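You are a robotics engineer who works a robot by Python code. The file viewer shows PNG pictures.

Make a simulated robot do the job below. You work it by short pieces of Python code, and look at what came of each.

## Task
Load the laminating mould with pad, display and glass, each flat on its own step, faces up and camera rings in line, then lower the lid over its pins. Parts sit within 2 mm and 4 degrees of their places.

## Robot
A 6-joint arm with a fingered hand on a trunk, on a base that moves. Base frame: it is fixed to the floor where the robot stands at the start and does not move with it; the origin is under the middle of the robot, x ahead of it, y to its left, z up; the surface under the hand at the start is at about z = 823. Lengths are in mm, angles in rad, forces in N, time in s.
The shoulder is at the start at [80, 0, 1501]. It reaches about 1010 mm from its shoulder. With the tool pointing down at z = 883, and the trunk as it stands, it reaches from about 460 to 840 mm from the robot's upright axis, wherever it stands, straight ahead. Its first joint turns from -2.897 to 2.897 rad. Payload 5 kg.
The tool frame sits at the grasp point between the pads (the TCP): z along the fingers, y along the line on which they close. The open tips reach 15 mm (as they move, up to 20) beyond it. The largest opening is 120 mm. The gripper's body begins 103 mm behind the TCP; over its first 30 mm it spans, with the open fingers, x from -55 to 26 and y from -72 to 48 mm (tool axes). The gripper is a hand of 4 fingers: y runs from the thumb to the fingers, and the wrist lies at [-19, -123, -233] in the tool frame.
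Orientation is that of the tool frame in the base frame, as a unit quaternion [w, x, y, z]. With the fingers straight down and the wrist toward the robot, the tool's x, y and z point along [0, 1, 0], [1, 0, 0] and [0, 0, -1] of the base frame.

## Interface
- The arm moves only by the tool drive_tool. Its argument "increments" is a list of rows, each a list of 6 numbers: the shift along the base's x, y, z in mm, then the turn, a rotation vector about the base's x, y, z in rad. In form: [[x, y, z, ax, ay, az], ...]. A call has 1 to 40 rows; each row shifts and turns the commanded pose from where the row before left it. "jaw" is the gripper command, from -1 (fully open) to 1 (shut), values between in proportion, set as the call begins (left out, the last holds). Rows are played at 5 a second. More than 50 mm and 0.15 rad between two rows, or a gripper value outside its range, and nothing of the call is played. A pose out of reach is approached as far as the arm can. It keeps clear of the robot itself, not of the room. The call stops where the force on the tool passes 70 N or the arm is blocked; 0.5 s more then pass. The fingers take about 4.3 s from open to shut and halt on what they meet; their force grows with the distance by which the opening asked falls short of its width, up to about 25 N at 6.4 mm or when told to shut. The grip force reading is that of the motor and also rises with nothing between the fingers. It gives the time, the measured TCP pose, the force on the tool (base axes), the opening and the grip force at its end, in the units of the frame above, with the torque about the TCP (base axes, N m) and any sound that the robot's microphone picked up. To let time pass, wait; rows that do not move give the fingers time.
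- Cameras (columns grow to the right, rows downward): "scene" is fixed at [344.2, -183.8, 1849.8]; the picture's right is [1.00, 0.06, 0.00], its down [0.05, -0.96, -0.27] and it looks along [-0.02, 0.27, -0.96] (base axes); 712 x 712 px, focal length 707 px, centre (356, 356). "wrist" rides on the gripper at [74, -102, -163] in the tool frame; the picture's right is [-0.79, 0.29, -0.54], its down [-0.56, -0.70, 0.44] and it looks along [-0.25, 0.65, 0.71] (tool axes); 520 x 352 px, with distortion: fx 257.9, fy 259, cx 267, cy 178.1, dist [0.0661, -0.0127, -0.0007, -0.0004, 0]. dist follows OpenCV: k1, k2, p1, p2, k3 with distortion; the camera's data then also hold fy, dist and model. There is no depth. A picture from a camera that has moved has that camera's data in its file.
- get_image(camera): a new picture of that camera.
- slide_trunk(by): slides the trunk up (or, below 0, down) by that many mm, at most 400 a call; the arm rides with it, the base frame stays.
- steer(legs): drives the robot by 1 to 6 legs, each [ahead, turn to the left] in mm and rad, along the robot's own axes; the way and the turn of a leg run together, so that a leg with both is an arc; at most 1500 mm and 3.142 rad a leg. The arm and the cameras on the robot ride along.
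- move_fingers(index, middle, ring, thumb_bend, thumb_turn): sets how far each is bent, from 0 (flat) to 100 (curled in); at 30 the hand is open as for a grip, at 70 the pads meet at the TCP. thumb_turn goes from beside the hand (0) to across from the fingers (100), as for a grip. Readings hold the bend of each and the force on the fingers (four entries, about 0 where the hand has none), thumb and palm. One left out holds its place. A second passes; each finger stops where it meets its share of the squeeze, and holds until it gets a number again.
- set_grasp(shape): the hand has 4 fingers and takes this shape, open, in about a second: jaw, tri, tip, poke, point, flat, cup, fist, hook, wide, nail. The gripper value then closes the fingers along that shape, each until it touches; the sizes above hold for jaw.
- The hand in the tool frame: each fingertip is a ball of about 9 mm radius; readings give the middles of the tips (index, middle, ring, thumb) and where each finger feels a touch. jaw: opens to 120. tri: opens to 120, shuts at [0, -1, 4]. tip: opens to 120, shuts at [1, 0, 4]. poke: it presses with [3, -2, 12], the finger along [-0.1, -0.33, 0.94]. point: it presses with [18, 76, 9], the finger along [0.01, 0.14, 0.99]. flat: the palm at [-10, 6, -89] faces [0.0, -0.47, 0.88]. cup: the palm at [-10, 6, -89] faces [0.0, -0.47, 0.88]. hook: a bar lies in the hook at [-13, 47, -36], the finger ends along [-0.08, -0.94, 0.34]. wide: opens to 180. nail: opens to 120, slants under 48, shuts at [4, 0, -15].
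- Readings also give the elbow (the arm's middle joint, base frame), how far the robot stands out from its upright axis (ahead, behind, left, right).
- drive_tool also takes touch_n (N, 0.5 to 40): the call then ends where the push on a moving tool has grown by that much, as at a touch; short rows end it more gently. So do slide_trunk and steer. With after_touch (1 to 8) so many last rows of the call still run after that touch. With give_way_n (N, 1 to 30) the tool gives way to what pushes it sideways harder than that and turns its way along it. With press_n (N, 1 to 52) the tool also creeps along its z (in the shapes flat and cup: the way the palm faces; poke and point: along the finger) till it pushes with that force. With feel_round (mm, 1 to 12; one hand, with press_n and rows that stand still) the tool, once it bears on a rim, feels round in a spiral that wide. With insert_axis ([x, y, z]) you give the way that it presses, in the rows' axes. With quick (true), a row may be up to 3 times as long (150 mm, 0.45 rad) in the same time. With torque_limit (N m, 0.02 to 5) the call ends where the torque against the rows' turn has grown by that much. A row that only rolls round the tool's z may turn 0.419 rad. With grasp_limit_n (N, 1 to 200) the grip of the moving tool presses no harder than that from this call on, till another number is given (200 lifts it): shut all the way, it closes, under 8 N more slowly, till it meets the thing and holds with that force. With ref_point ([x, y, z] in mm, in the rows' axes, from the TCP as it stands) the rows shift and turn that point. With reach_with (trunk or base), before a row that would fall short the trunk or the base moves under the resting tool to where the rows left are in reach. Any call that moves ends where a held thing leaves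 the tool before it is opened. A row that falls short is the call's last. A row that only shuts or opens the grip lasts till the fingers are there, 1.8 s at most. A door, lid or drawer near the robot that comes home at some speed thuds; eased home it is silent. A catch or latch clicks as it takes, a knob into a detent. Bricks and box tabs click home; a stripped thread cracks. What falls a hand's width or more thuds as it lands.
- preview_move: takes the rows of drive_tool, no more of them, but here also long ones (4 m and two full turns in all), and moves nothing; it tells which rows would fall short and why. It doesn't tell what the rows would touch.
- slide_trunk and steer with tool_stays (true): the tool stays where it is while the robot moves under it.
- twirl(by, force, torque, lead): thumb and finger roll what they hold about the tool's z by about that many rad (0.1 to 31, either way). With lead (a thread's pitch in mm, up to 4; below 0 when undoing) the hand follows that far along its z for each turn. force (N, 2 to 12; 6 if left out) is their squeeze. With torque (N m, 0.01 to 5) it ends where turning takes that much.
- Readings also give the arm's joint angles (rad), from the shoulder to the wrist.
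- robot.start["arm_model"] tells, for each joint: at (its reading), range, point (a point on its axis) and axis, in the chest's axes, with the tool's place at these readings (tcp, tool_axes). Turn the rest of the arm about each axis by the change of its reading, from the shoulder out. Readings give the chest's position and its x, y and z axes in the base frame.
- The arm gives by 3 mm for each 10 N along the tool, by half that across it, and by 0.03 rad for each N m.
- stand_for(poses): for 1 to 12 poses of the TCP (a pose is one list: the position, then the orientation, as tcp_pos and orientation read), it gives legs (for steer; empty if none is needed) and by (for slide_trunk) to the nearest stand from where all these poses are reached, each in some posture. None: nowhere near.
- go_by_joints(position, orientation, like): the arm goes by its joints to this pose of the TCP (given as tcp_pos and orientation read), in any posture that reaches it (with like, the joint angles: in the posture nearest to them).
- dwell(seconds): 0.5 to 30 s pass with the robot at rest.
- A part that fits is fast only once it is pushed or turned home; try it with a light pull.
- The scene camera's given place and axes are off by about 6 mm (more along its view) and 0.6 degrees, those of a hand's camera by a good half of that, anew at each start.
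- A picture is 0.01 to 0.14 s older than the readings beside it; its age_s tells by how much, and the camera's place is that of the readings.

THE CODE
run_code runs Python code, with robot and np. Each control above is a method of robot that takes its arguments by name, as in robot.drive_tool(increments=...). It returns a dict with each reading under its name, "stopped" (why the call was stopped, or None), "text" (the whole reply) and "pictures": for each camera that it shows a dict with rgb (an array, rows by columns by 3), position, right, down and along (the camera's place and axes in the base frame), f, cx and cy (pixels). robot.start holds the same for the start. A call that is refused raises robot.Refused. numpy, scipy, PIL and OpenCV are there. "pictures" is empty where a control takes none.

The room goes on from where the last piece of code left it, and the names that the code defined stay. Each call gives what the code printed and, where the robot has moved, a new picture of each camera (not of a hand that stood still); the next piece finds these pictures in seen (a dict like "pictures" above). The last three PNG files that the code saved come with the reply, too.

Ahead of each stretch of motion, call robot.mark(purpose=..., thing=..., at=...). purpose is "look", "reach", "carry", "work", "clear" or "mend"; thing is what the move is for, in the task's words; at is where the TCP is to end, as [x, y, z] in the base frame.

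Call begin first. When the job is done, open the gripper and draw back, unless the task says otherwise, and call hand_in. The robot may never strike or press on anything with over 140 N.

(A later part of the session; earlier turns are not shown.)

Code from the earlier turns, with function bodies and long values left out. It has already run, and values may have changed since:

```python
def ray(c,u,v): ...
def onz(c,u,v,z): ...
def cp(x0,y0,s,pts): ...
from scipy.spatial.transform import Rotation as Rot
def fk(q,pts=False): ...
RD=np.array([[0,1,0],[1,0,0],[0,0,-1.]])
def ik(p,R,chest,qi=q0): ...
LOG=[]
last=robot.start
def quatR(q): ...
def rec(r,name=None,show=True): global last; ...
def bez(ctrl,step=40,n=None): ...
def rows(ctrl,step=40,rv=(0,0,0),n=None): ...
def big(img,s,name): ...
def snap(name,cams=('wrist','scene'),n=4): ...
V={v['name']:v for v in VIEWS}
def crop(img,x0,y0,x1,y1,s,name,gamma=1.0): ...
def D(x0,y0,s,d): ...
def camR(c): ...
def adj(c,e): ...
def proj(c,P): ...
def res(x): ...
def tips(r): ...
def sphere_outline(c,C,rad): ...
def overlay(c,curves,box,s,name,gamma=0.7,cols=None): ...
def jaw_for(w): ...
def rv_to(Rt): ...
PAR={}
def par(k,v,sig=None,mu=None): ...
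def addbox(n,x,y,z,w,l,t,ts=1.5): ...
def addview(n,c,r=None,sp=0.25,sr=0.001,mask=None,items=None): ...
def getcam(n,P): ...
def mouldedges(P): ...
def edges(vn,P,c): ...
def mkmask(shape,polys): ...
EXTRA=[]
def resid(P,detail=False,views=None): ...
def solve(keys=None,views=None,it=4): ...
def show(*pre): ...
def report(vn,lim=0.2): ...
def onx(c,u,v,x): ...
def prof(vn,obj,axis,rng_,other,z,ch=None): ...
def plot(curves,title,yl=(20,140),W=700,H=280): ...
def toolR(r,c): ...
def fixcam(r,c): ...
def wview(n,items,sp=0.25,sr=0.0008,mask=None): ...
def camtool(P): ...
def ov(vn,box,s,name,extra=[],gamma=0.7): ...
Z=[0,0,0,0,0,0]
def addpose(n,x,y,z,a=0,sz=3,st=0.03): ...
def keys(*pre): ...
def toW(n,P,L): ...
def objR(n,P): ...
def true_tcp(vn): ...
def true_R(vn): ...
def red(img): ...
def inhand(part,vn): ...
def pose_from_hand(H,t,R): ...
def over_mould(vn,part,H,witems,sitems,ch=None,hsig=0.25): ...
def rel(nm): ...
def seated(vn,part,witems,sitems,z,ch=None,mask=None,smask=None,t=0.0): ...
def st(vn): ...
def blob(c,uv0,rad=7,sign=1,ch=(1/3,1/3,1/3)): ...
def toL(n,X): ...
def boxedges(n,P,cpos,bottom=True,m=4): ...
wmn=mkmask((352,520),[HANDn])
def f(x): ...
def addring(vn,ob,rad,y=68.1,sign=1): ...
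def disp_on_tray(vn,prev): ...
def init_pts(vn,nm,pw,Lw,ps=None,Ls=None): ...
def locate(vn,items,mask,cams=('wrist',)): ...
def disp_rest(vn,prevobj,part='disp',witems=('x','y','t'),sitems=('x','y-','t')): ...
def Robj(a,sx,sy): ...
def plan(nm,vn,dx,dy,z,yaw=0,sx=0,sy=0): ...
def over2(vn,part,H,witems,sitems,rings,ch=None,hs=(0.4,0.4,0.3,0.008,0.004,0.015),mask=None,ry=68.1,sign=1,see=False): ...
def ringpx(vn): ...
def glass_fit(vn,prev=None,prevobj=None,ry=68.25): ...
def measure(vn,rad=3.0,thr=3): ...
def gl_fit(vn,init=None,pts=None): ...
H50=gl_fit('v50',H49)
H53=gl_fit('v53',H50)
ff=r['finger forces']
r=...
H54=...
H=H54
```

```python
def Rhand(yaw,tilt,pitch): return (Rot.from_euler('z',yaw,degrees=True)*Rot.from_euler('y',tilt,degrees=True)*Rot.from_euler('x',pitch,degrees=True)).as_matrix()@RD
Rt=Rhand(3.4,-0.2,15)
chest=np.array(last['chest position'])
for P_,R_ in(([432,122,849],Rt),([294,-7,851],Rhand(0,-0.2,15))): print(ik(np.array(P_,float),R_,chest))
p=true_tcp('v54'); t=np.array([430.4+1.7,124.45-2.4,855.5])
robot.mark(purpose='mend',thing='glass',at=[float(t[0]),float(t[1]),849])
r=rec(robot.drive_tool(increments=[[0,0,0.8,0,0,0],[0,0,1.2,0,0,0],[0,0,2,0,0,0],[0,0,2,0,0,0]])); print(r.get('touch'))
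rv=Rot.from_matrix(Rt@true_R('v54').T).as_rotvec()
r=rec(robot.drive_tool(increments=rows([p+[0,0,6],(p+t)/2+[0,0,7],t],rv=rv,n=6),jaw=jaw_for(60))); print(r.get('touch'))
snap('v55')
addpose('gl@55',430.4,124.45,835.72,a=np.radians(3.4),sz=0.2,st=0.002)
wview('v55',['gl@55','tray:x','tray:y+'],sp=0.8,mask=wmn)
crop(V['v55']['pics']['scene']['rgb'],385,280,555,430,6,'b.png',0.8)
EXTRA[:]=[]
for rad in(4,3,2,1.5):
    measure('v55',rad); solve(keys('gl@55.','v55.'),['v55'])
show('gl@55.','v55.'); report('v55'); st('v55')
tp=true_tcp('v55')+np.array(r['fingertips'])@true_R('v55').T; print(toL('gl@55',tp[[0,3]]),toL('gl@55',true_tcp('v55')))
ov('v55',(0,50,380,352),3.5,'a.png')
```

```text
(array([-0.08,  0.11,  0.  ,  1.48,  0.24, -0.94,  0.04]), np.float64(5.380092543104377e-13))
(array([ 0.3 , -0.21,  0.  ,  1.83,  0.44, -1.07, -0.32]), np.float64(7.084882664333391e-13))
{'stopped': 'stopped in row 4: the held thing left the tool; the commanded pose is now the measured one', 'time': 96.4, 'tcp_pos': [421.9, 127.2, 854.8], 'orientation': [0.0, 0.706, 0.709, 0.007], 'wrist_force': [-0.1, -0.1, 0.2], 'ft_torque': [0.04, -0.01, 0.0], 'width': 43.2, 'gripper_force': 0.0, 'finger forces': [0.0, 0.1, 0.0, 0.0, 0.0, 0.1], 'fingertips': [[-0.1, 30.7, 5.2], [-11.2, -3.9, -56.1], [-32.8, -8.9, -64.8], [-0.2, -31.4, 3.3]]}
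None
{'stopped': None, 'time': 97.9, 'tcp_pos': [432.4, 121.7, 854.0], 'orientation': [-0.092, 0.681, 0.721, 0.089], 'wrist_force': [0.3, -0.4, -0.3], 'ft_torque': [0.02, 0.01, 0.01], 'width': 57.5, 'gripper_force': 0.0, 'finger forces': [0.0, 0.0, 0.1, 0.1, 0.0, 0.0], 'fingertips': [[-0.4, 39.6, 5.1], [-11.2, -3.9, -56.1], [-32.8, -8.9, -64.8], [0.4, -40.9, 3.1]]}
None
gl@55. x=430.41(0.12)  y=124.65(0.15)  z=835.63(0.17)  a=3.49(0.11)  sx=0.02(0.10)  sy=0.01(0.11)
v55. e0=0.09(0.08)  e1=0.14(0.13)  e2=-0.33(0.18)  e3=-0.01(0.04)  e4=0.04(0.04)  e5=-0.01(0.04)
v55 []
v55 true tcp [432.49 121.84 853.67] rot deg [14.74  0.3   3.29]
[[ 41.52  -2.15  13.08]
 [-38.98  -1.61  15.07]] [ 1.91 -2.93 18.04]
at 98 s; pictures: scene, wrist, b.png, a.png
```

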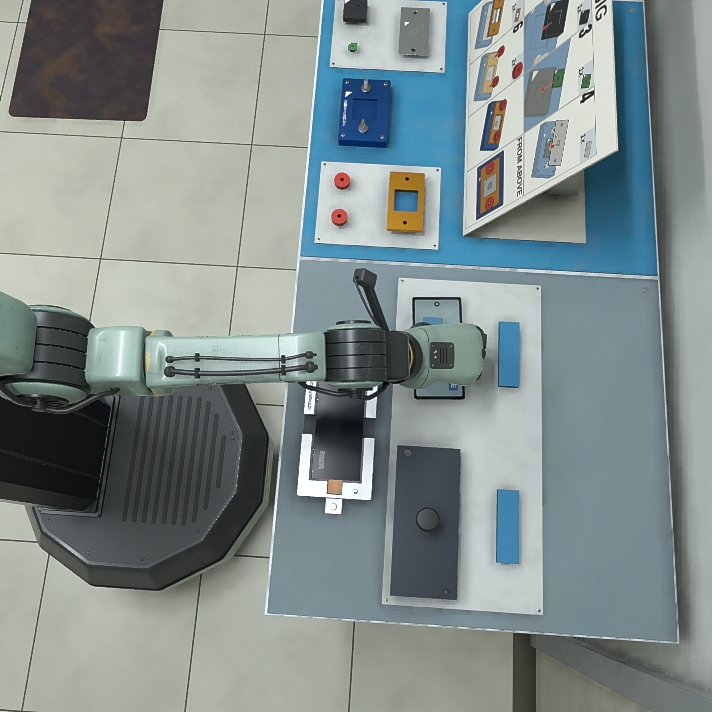

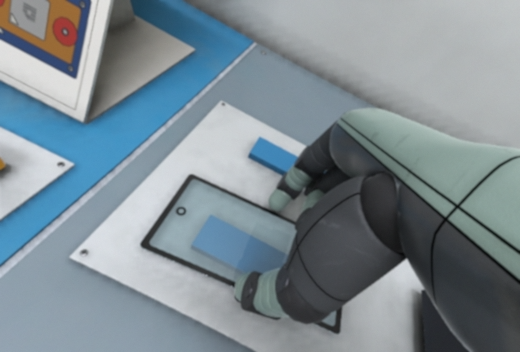

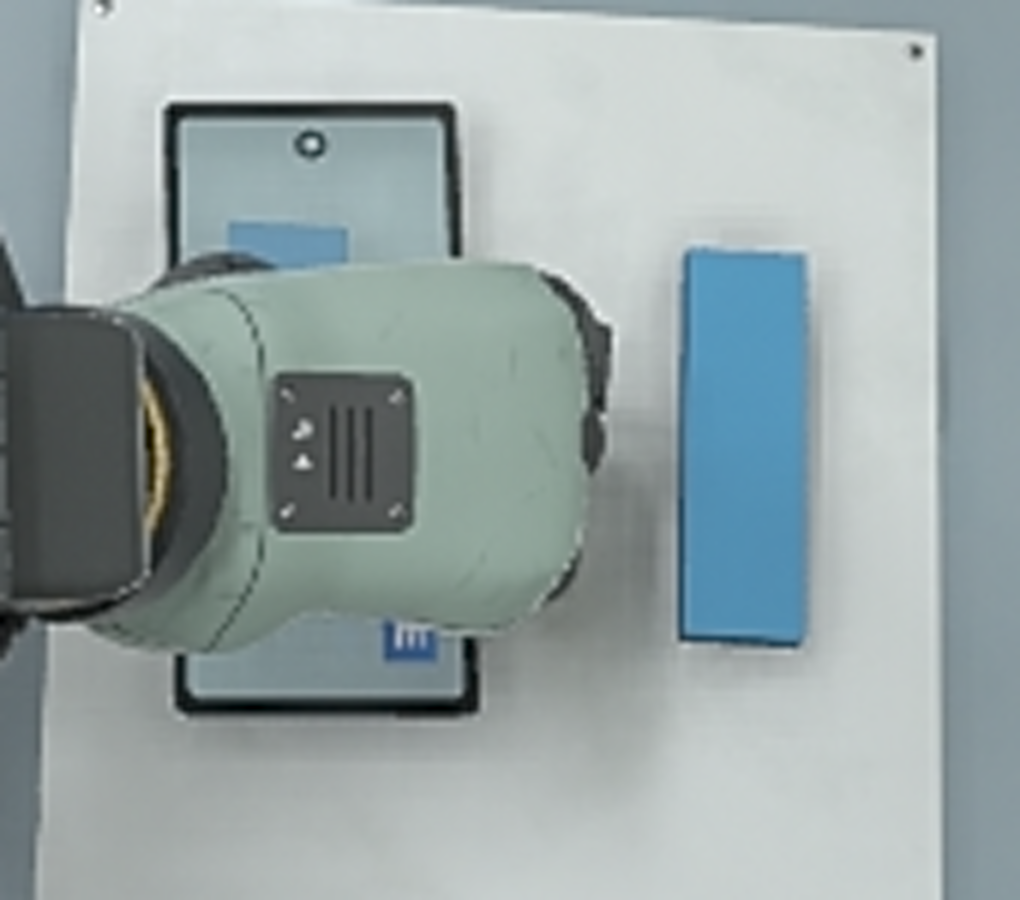

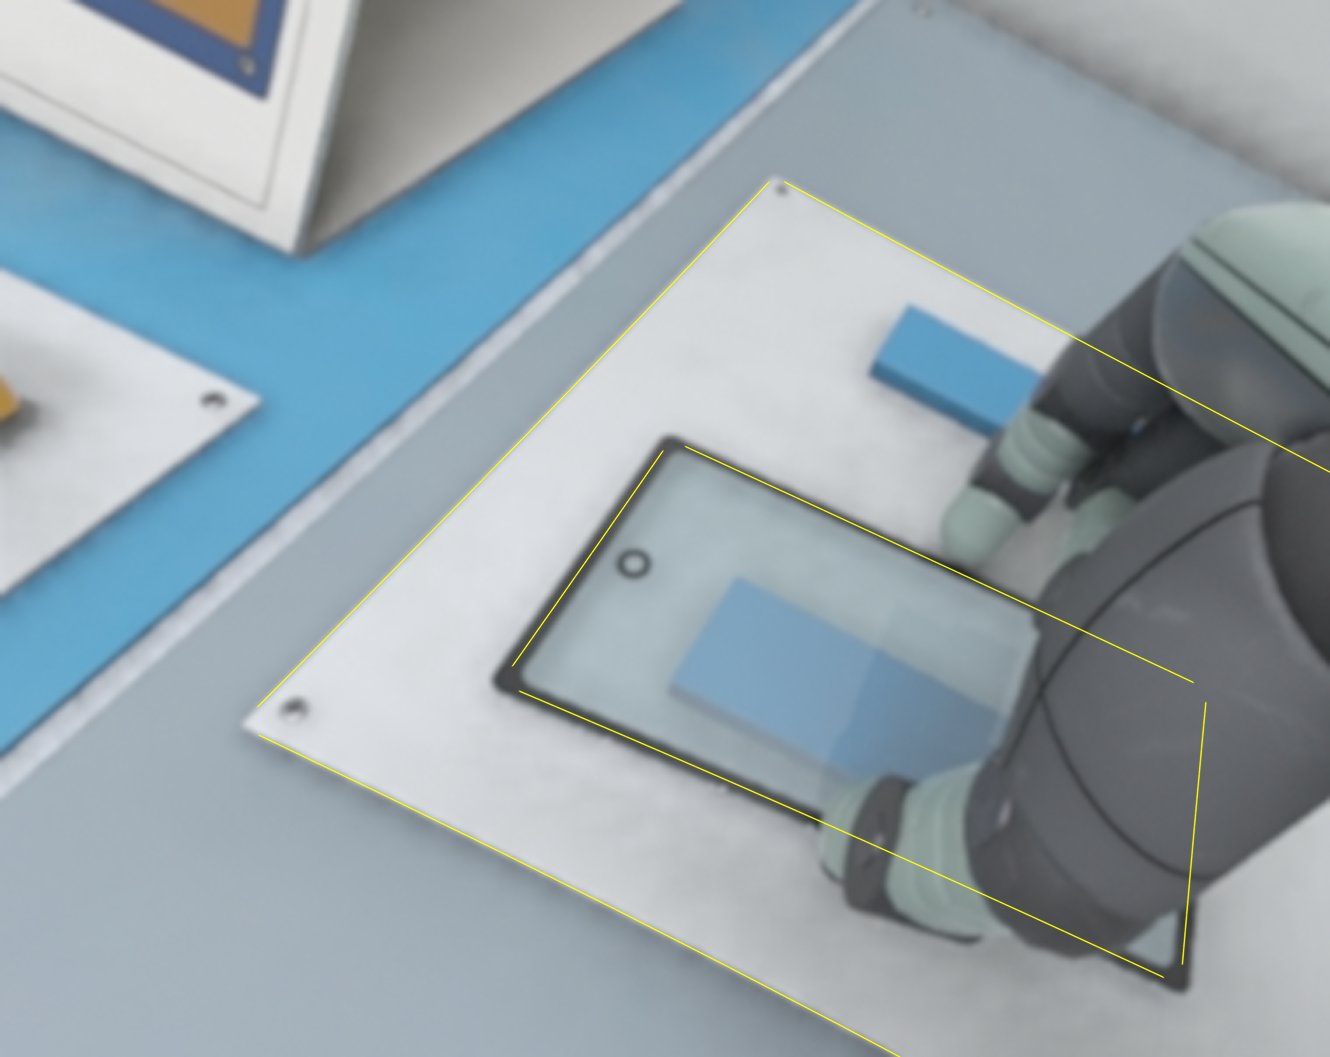

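```python
import inspect
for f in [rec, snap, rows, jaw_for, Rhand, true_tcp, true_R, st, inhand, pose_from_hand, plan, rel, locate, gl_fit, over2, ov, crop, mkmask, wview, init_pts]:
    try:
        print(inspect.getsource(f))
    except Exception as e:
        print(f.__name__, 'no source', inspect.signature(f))
print(last['text'])
```

```text
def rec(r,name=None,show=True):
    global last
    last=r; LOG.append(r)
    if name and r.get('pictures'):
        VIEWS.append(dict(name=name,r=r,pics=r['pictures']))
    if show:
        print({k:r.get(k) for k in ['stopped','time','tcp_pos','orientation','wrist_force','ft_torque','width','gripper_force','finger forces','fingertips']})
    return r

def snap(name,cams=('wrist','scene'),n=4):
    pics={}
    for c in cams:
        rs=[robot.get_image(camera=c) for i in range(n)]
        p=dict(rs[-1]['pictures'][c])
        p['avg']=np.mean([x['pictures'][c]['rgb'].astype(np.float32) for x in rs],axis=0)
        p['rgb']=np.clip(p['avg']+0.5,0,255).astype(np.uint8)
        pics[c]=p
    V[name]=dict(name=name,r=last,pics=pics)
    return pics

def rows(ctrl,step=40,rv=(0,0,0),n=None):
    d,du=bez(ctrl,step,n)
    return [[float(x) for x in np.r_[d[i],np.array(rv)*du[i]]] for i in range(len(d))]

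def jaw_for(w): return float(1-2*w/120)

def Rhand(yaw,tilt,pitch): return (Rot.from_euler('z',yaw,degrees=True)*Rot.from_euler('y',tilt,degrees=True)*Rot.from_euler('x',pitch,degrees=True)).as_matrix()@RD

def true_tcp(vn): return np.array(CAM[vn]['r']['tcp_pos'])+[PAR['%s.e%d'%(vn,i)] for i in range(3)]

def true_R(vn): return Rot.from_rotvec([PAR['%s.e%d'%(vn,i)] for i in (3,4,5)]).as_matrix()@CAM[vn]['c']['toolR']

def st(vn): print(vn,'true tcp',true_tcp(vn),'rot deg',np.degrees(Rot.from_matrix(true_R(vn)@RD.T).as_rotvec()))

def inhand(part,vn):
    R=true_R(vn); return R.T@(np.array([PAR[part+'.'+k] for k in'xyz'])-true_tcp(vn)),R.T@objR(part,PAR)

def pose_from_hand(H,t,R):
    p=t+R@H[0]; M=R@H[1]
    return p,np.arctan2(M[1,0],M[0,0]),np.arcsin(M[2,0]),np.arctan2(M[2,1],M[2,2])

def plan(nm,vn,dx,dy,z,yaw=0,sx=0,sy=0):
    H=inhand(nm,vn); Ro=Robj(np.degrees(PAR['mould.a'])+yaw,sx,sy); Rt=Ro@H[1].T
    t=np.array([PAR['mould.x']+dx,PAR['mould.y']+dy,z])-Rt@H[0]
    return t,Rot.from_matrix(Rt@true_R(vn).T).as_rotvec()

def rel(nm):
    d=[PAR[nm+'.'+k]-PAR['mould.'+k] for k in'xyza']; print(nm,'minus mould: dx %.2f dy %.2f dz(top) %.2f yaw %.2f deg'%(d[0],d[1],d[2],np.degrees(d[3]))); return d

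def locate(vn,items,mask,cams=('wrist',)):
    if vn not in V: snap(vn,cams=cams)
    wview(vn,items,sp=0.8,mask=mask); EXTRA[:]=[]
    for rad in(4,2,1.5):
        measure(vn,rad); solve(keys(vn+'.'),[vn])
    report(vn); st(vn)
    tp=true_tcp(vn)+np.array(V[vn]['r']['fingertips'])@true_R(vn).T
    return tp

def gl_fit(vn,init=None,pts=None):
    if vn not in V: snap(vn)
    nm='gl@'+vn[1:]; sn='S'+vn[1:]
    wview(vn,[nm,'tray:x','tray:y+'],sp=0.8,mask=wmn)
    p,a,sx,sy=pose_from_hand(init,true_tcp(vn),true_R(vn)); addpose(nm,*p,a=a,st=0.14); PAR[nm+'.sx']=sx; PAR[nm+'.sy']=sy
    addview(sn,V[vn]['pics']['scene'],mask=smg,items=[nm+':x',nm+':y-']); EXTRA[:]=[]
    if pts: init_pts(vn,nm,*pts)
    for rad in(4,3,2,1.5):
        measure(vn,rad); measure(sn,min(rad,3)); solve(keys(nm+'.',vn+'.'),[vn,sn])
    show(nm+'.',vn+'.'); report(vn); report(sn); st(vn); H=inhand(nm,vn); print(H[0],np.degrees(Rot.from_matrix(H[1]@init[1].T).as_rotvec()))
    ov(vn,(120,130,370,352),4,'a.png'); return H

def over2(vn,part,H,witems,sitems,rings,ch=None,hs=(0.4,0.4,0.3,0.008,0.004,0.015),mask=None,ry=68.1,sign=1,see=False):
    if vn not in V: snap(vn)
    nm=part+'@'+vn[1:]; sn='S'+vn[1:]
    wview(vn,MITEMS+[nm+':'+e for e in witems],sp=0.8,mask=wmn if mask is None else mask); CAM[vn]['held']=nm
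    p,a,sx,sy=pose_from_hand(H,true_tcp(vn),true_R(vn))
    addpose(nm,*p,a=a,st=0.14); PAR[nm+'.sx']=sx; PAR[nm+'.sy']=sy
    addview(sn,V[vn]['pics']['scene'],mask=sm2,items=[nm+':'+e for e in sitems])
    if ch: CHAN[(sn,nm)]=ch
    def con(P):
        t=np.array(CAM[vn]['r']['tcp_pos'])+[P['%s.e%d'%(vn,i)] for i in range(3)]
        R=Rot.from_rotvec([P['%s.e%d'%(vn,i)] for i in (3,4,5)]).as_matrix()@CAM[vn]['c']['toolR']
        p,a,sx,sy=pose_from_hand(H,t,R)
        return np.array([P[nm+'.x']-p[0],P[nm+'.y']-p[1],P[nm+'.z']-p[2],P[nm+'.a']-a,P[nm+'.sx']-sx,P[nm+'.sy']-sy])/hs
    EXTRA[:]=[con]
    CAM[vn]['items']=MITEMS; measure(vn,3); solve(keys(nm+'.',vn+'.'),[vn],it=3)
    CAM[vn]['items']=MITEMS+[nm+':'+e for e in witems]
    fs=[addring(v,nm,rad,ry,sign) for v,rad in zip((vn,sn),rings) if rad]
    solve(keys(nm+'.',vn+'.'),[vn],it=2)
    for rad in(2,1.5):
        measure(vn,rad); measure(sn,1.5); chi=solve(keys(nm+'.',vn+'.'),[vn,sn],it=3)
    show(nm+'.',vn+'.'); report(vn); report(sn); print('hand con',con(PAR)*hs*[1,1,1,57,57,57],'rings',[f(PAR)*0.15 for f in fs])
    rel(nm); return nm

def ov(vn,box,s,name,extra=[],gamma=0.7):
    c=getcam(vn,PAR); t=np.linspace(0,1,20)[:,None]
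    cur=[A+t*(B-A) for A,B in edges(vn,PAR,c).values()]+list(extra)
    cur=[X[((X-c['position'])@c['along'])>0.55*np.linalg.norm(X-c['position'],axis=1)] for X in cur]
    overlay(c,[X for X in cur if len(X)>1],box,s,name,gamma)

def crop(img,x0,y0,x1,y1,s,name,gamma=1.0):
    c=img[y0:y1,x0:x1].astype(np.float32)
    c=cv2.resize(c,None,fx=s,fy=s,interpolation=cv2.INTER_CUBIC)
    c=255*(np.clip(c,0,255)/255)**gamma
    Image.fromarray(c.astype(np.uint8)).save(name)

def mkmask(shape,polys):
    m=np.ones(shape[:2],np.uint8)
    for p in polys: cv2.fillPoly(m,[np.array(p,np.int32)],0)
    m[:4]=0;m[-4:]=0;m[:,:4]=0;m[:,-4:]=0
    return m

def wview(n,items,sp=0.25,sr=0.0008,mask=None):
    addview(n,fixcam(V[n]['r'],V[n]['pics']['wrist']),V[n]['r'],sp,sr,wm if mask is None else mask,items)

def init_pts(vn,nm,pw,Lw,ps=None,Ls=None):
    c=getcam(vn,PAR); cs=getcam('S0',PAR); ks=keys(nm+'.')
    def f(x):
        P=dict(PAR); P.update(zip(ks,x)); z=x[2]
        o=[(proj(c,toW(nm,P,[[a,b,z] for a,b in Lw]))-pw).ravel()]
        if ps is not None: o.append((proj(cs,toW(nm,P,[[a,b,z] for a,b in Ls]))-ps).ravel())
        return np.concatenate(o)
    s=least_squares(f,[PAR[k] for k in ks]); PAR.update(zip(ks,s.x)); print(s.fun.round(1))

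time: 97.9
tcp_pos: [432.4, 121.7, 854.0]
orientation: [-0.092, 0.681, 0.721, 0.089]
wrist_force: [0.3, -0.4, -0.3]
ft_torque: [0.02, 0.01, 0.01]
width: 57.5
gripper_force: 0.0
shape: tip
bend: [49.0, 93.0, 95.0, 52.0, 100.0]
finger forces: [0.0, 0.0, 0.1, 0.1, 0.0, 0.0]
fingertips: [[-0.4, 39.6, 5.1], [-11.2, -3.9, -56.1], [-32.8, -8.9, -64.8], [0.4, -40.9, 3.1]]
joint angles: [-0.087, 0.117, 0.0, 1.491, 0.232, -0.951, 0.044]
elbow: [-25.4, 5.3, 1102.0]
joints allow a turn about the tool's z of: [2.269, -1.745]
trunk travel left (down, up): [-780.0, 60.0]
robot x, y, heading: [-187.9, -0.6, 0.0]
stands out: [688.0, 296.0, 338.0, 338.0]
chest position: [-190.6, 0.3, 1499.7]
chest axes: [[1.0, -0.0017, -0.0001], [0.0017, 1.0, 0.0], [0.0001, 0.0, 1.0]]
at 98 s; pictures: none, as the robot has not moved
```

```python
crop(V['v55']['pics']['wrist']['avg'],0,0,520,352,2,'a.png',0.8)
crop(V['v55']['pics']['scene']['avg'],200,230,560,560,3,'b.png',0.8)
st('v55'); show('gl@55.')
tp=true_tcp('v55')+np.array(V['v55']['r']['fingertips'])@true_R('v55').T
print(tp, toL('gl@55',PAR,tp))
for r in LOG[-25:]:
    print(r['time'],r['tcp_pos'],r['wrist_force'],r['width'],r['finger forces'],r['stopped'])
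```

```text
v55 true tcp [432.49 121.84 853.67] rot deg [14.74  0.3   3.29]
gl@55. x=430.41(0.12)  y=124.65(0.15)  z=835.63(0.17)  a=3.49(0.11)  sx=0.02(0.10)  sy=0.01(0.11)
Traceback (most recent call last):
  File "code79", line 6, in <module>
    print(tp, toL('gl@55',PAR,tp))
              ~~~^^^^^^^^^^^^^^^^
TypeError: toL() takes 2 positional arguments but 3 were given
at 98 s; pictures: a.png, b.png
```

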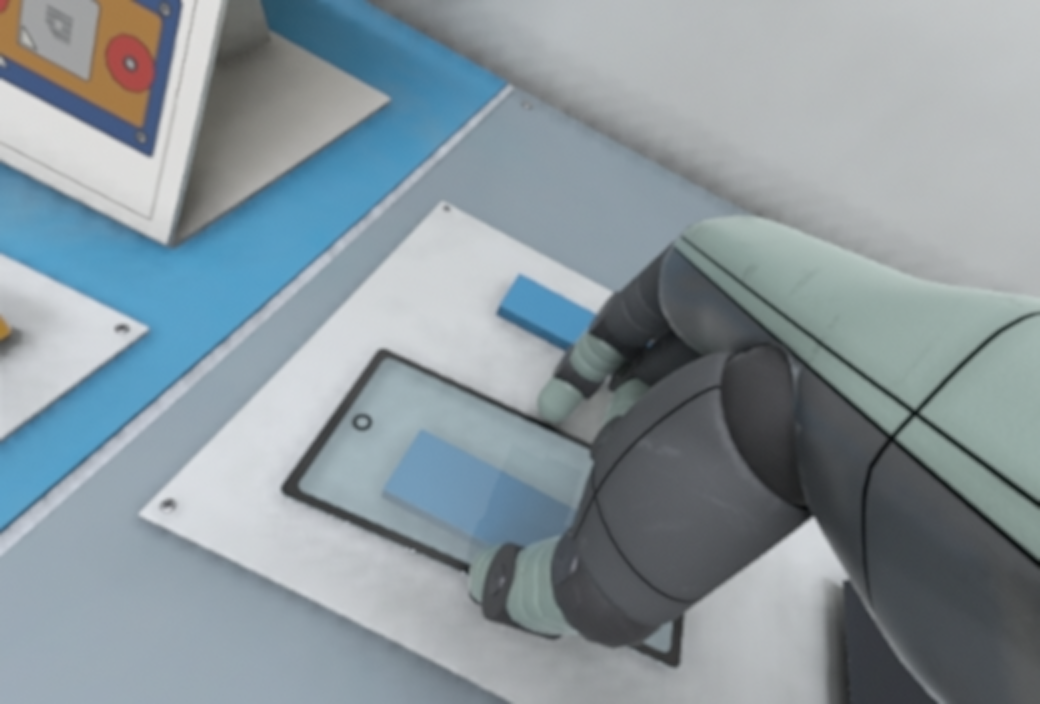

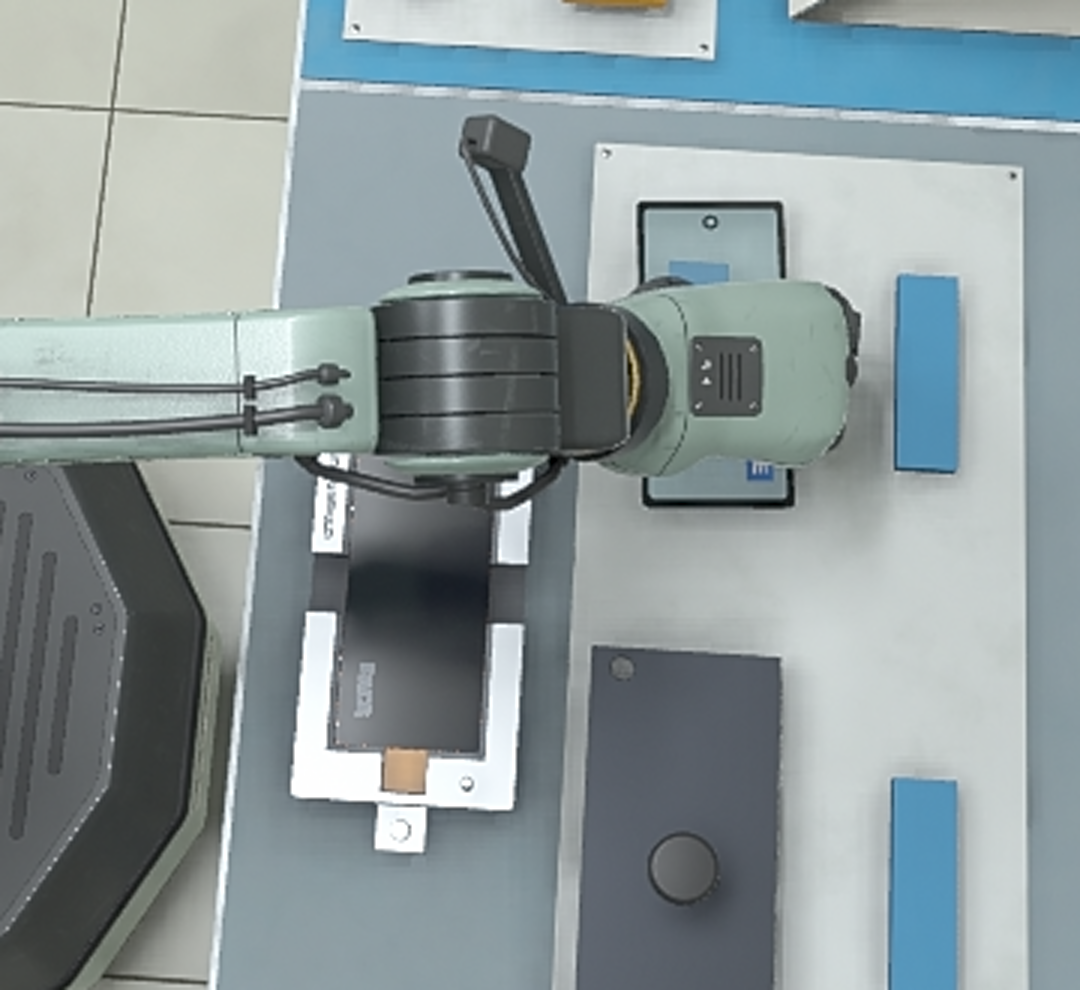

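```python
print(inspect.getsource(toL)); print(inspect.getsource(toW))
print(tp, toL('gl@55',tp))
for i,r in enumerate(LOG):
    print(i,r['time'],r['tcp_pos'],r['wrist_force'],r['width'],r.get('shape'),r['finger forces'][0],r['finger forces'][4],r['fingertips'][0],r['fingertips'][3],r['stopped'])
```

```text
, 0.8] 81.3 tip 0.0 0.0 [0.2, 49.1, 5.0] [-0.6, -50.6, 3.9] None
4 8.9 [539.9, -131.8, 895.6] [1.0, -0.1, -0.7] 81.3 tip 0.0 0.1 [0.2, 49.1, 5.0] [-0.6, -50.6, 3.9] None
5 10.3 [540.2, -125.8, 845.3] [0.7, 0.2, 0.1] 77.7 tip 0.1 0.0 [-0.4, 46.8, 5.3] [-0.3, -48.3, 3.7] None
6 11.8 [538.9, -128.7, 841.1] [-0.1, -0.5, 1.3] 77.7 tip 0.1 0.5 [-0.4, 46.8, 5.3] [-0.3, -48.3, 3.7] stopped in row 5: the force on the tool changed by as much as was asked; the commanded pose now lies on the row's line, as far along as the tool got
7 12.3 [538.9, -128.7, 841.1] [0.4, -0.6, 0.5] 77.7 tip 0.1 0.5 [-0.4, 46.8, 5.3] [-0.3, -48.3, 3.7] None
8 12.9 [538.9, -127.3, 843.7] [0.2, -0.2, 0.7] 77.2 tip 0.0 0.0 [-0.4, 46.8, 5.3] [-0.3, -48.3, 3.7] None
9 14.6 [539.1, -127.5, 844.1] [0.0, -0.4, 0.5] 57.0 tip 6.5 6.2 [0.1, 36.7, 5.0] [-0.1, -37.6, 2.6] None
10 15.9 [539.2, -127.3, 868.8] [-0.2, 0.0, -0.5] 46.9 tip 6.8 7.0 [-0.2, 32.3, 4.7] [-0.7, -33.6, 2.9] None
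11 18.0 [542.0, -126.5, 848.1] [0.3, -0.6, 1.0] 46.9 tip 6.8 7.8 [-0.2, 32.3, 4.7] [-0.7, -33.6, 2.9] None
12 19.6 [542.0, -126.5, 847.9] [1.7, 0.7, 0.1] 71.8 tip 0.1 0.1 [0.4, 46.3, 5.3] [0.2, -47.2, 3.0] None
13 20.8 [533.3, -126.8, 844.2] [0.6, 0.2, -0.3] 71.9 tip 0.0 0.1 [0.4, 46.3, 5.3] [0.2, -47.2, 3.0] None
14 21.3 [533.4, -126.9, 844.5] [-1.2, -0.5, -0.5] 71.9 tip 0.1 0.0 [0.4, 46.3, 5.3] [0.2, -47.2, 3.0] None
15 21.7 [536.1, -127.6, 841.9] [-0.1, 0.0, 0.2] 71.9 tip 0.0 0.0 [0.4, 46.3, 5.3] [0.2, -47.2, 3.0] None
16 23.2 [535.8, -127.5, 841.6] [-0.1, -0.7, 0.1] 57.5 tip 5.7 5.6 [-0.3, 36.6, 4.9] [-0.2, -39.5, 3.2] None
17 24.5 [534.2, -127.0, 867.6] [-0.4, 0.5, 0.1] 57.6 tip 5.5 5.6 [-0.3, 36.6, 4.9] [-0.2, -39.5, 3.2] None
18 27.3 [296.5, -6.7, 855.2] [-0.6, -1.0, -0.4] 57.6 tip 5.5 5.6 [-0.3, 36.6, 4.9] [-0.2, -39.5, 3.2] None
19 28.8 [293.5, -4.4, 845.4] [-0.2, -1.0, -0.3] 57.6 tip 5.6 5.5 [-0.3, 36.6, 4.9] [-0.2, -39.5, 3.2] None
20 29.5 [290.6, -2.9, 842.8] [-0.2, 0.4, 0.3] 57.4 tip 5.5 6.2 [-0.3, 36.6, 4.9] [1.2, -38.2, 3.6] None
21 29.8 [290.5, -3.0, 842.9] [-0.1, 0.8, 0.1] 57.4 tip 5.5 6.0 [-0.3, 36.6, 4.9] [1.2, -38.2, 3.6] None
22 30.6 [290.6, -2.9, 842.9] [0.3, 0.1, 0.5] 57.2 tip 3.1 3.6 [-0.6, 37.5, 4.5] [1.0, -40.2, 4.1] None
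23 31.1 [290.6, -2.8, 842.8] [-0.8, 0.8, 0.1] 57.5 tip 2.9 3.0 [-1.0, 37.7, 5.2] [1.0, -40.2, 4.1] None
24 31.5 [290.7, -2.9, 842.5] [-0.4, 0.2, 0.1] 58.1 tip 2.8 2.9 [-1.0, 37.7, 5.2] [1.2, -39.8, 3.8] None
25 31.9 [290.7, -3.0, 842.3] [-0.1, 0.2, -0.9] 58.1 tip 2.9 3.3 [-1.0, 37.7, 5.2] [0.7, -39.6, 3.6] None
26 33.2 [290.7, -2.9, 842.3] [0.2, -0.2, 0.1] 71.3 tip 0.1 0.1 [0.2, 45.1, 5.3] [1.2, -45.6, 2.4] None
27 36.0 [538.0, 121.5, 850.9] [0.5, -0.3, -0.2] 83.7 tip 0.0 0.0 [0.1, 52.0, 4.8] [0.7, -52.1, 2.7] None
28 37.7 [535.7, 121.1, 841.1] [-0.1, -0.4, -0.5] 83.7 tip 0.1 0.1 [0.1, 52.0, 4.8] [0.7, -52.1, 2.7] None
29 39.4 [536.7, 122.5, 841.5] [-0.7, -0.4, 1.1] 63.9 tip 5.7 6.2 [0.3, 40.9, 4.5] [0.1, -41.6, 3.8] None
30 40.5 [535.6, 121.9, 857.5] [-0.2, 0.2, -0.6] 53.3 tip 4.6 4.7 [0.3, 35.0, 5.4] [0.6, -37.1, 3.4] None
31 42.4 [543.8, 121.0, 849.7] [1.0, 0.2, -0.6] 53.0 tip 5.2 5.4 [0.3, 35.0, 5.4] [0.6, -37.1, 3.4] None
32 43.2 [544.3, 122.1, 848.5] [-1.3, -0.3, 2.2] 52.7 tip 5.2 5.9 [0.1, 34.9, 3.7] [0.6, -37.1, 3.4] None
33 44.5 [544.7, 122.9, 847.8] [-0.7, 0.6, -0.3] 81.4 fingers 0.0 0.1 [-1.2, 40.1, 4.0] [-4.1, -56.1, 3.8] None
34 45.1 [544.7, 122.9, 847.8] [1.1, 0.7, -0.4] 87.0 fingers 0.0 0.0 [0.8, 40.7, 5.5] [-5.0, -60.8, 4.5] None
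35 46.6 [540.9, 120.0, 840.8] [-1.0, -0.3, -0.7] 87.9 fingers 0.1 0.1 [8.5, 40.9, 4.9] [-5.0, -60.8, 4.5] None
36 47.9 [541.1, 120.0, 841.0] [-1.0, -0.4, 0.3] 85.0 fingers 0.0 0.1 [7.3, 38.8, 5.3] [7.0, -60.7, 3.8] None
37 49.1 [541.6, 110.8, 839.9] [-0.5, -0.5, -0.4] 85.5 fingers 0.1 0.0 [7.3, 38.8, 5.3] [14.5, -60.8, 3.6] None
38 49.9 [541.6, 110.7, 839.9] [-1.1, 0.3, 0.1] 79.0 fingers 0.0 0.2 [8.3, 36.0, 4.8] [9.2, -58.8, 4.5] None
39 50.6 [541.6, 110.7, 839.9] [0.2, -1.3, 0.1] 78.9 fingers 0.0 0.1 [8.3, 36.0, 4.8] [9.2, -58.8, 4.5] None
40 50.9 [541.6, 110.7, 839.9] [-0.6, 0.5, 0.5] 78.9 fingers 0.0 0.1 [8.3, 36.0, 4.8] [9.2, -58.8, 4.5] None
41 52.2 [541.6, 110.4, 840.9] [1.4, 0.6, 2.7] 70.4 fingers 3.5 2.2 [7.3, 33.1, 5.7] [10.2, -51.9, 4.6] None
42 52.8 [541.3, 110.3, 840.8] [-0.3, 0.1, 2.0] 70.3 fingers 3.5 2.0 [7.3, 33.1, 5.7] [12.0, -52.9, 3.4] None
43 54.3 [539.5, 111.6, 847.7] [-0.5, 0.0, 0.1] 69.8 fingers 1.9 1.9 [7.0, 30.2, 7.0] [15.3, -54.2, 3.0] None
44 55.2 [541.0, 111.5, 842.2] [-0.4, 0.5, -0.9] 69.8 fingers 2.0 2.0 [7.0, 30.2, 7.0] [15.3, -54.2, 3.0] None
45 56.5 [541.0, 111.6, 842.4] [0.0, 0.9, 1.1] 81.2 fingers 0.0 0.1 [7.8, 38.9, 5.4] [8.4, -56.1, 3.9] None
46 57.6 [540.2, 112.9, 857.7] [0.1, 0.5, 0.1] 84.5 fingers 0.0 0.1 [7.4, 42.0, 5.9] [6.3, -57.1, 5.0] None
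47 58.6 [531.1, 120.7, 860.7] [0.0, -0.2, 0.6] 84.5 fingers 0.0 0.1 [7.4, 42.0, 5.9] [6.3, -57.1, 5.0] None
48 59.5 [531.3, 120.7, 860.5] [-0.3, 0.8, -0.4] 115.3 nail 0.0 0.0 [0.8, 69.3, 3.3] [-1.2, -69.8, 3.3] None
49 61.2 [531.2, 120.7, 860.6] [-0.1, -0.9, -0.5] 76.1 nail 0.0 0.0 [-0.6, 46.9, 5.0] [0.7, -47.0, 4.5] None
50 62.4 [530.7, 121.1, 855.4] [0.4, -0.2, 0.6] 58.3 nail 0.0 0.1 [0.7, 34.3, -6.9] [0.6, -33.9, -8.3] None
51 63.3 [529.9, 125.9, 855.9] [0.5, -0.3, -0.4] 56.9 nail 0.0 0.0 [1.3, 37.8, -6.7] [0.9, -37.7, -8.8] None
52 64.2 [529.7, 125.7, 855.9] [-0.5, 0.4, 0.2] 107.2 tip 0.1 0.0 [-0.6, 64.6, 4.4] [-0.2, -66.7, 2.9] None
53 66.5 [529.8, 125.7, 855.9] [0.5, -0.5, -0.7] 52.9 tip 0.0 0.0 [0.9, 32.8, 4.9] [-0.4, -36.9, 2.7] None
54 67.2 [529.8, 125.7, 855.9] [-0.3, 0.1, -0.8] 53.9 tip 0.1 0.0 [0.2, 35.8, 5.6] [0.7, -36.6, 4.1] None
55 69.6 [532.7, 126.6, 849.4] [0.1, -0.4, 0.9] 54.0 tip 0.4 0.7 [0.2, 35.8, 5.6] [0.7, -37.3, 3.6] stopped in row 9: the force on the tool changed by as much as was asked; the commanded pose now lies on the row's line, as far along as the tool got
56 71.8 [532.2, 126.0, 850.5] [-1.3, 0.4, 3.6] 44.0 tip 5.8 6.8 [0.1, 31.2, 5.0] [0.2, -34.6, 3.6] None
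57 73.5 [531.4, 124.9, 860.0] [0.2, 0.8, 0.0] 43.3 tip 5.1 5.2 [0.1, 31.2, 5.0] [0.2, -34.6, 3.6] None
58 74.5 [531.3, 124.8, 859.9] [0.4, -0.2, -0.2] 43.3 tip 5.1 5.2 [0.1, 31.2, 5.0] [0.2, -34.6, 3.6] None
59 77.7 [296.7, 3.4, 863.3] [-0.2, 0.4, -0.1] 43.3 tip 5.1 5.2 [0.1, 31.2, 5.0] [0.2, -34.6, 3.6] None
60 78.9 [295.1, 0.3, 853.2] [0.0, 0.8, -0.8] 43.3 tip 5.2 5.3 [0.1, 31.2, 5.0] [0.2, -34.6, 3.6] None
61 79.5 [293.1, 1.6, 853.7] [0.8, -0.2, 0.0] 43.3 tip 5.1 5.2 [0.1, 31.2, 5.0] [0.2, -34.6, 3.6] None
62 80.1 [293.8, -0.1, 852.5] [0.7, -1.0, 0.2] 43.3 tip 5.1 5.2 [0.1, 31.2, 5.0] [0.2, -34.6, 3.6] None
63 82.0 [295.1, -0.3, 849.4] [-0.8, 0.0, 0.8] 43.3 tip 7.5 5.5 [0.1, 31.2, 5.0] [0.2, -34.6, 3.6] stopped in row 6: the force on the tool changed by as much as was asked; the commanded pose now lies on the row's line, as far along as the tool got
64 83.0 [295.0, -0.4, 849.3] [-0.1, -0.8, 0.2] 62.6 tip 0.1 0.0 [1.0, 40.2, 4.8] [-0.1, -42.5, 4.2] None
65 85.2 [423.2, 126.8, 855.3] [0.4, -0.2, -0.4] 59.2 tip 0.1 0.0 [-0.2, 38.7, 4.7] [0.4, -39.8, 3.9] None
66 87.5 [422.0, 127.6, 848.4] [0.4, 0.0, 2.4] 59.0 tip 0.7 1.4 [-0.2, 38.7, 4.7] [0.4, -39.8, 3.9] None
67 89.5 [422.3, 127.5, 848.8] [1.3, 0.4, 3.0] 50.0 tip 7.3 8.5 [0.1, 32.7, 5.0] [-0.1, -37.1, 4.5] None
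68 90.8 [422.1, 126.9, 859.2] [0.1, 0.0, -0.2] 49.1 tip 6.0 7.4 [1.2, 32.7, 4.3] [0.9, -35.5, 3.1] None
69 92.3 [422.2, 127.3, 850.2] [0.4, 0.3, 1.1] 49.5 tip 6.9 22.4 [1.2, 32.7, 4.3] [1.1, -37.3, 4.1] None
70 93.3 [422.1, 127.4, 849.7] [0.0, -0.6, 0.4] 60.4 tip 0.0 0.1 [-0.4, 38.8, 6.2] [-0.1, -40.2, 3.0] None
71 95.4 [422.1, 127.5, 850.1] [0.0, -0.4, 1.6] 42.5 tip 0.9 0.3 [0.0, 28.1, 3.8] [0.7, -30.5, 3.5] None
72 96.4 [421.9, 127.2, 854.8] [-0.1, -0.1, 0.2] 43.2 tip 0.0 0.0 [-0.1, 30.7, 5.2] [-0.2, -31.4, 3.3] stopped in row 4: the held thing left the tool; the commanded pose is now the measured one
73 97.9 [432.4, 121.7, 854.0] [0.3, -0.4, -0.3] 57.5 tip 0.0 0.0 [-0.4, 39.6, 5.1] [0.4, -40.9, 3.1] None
at 98 s; pictures: none, as the robot has not moved
```

```python
print(toL('gl@55',tp))
robot.mark(purpose='reach',thing='glass',at=[432.4,121.8,848.5])
r=rec(robot.drive_tool(increments=[[0,0,-0.9,0,0,0]]*3+[[0,0,-0.6,0,0,0]]*4,touch_n=2.5))
snap('v56')
smg2=None
crop(V['v56']['pics']['wrist']['avg'],120,130,370,352,4,'a.png',0.8)
```

```text
[[ 41.52  -2.15  13.08]
 [ -2.17 -28.02  69.44]
 [ -7.25 -51.1   72.34]
 [-38.98  -1.61  15.07]]
{'stopped': None, 'time': 99.8, 'tcp_pos': [433.0, 121.6, 849.1], 'orientation': [-0.092, 0.681, 0.721, 0.088], 'wrist_force': [0.0, -0.8, 0.3], 'ft_torque': [-0.01, 0.02, 0.0], 'width': 59.1, 'gripper_force': 0.1, 'finger forces': [0.1, 0.0, 0.0, 0.1, 0.6, 0.0], 'fingertips': [[-0.4, 39.6, 5.1], [-11.2, -3.9, -56.1], [-32.8, -8.9, -64.8], [0.4, -40.9, 3.1]]}
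at 100 s; pictures: scene, wrist, a.png
```

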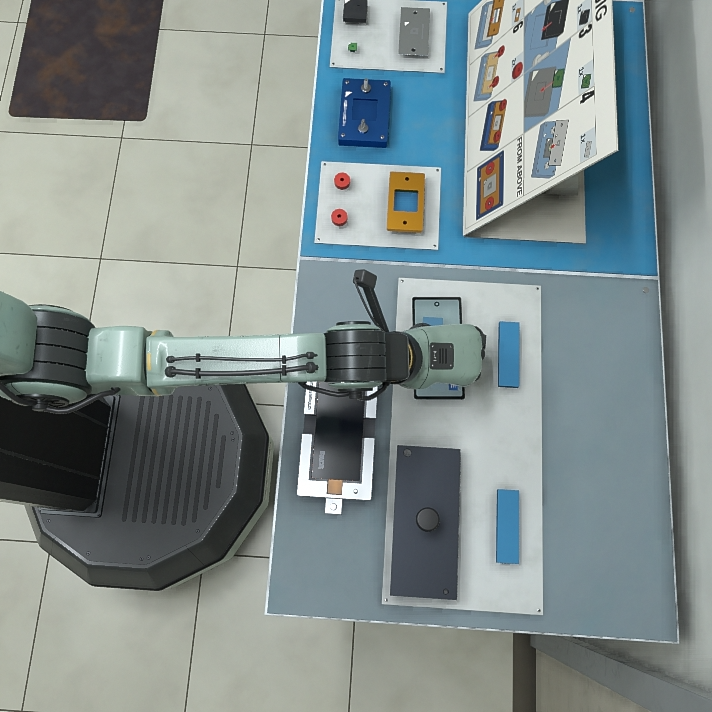

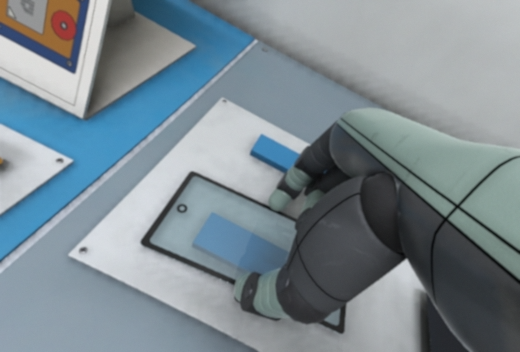

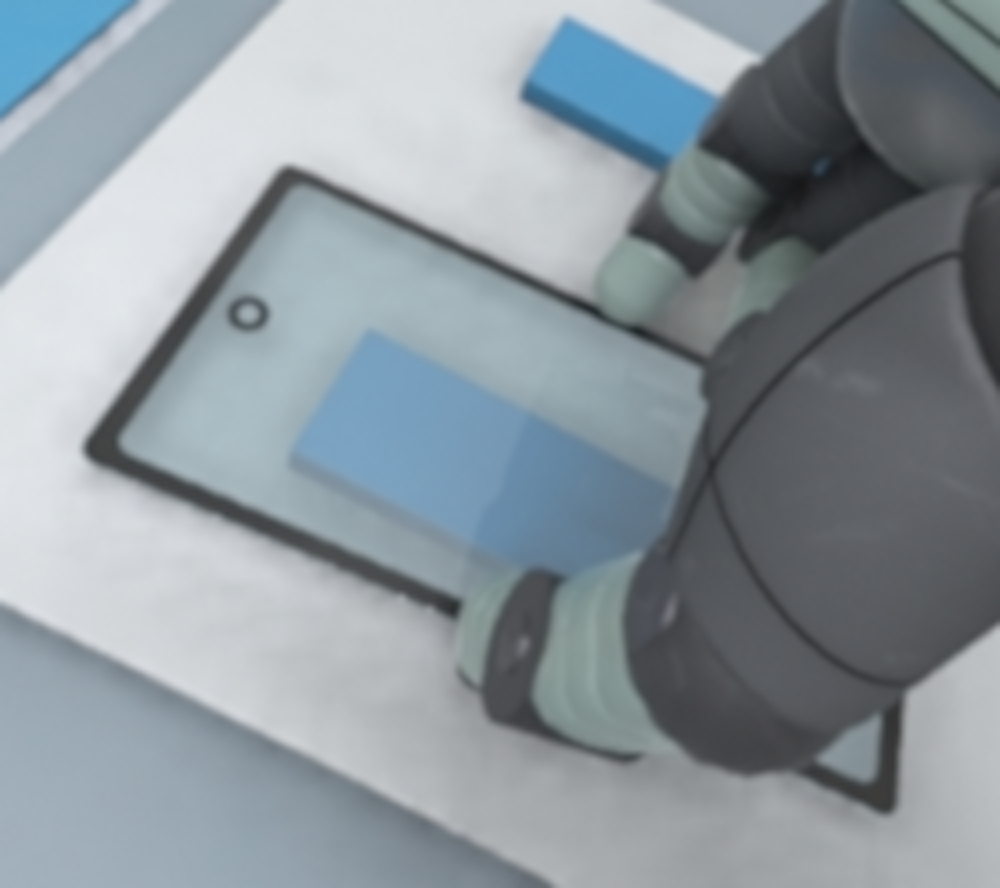

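```python
smg=mkmask((712,712),[[(0,320),(492,320),(492,391),(0,391)]])
def gl_fit2(vn,p0):
    if vn not in V: snap(vn)
    nm='gl@'+vn[1:]; sn='S'+vn[1:]
    wview(vn,[nm,'tray:x','tray:y+'],sp=0.8,mask=wmn)
    addpose(nm,*[PAR[p0+'.'+k] for k in 'xyz'],a=PAR[p0+'.a'],st=0.14); PAR[nm+'.sx']=PAR[p0+'.sx']; PAR[nm+'.sy']=PAR[p0+'.sy']
    addview(sn,V[vn]['pics']['scene'],mask=smg,items=[nm]); EXTRA[:]=[]
    for rad in(4,3,2,1.5):
        measure(vn,rad); measure(sn,min(rad,3)); solve(keys(nm+'.',vn+'.'),[vn,sn])
    show(nm+'.',vn+'.'); report(vn); report(sn); st(vn)
    tp=true_tcp(vn)+np.array(V[vn]['r']['fingertips'])@true_R(vn).T
    print(toL(nm,tp)[[0,3]])
    ov(vn,(60,90,370,352),3,'a.png'); return inhand(nm,vn)
H56=gl_fit2('v56','gl@55')
ff=np.array([robot.get_image(camera='wrist')['finger forces'] for i in range(6)]); print(ff)
```

```text
gl@56. x=430.39(0.11)  y=124.61(0.12)  z=835.58(0.27)  a=3.41(0.10)  sx=0.21(0.24)  sy=-0.14(0.23)
v56. e0=-0.44(0.08)  e1=0.68(0.13)  e2=-0.27(0.24)  e3=0.00(0.04)  e4=0.02(0.04)  e5=-0.00(0.04)
v56 []
S56 []
v56 true tcp [432.56 122.28 848.83] rot deg [14.71  0.34  3.26]
[[ 41.66  -1.66   8.11]
 [-38.83  -1.2   10.43]]
Traceback (most recent call last):
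  File "code82", line 16, in <module>
    ff=np.array([robot.get_image(camera='wrist')['finger forces'] for i in range(6)]); print(ff)
                 ~~~~~~~~~~~~~~~~~~~~~~~~~~~~~~~^^^^^^^^^^^^^^^^^
KeyError: 'finger forces'
at 100 s; pictures: a.png
```

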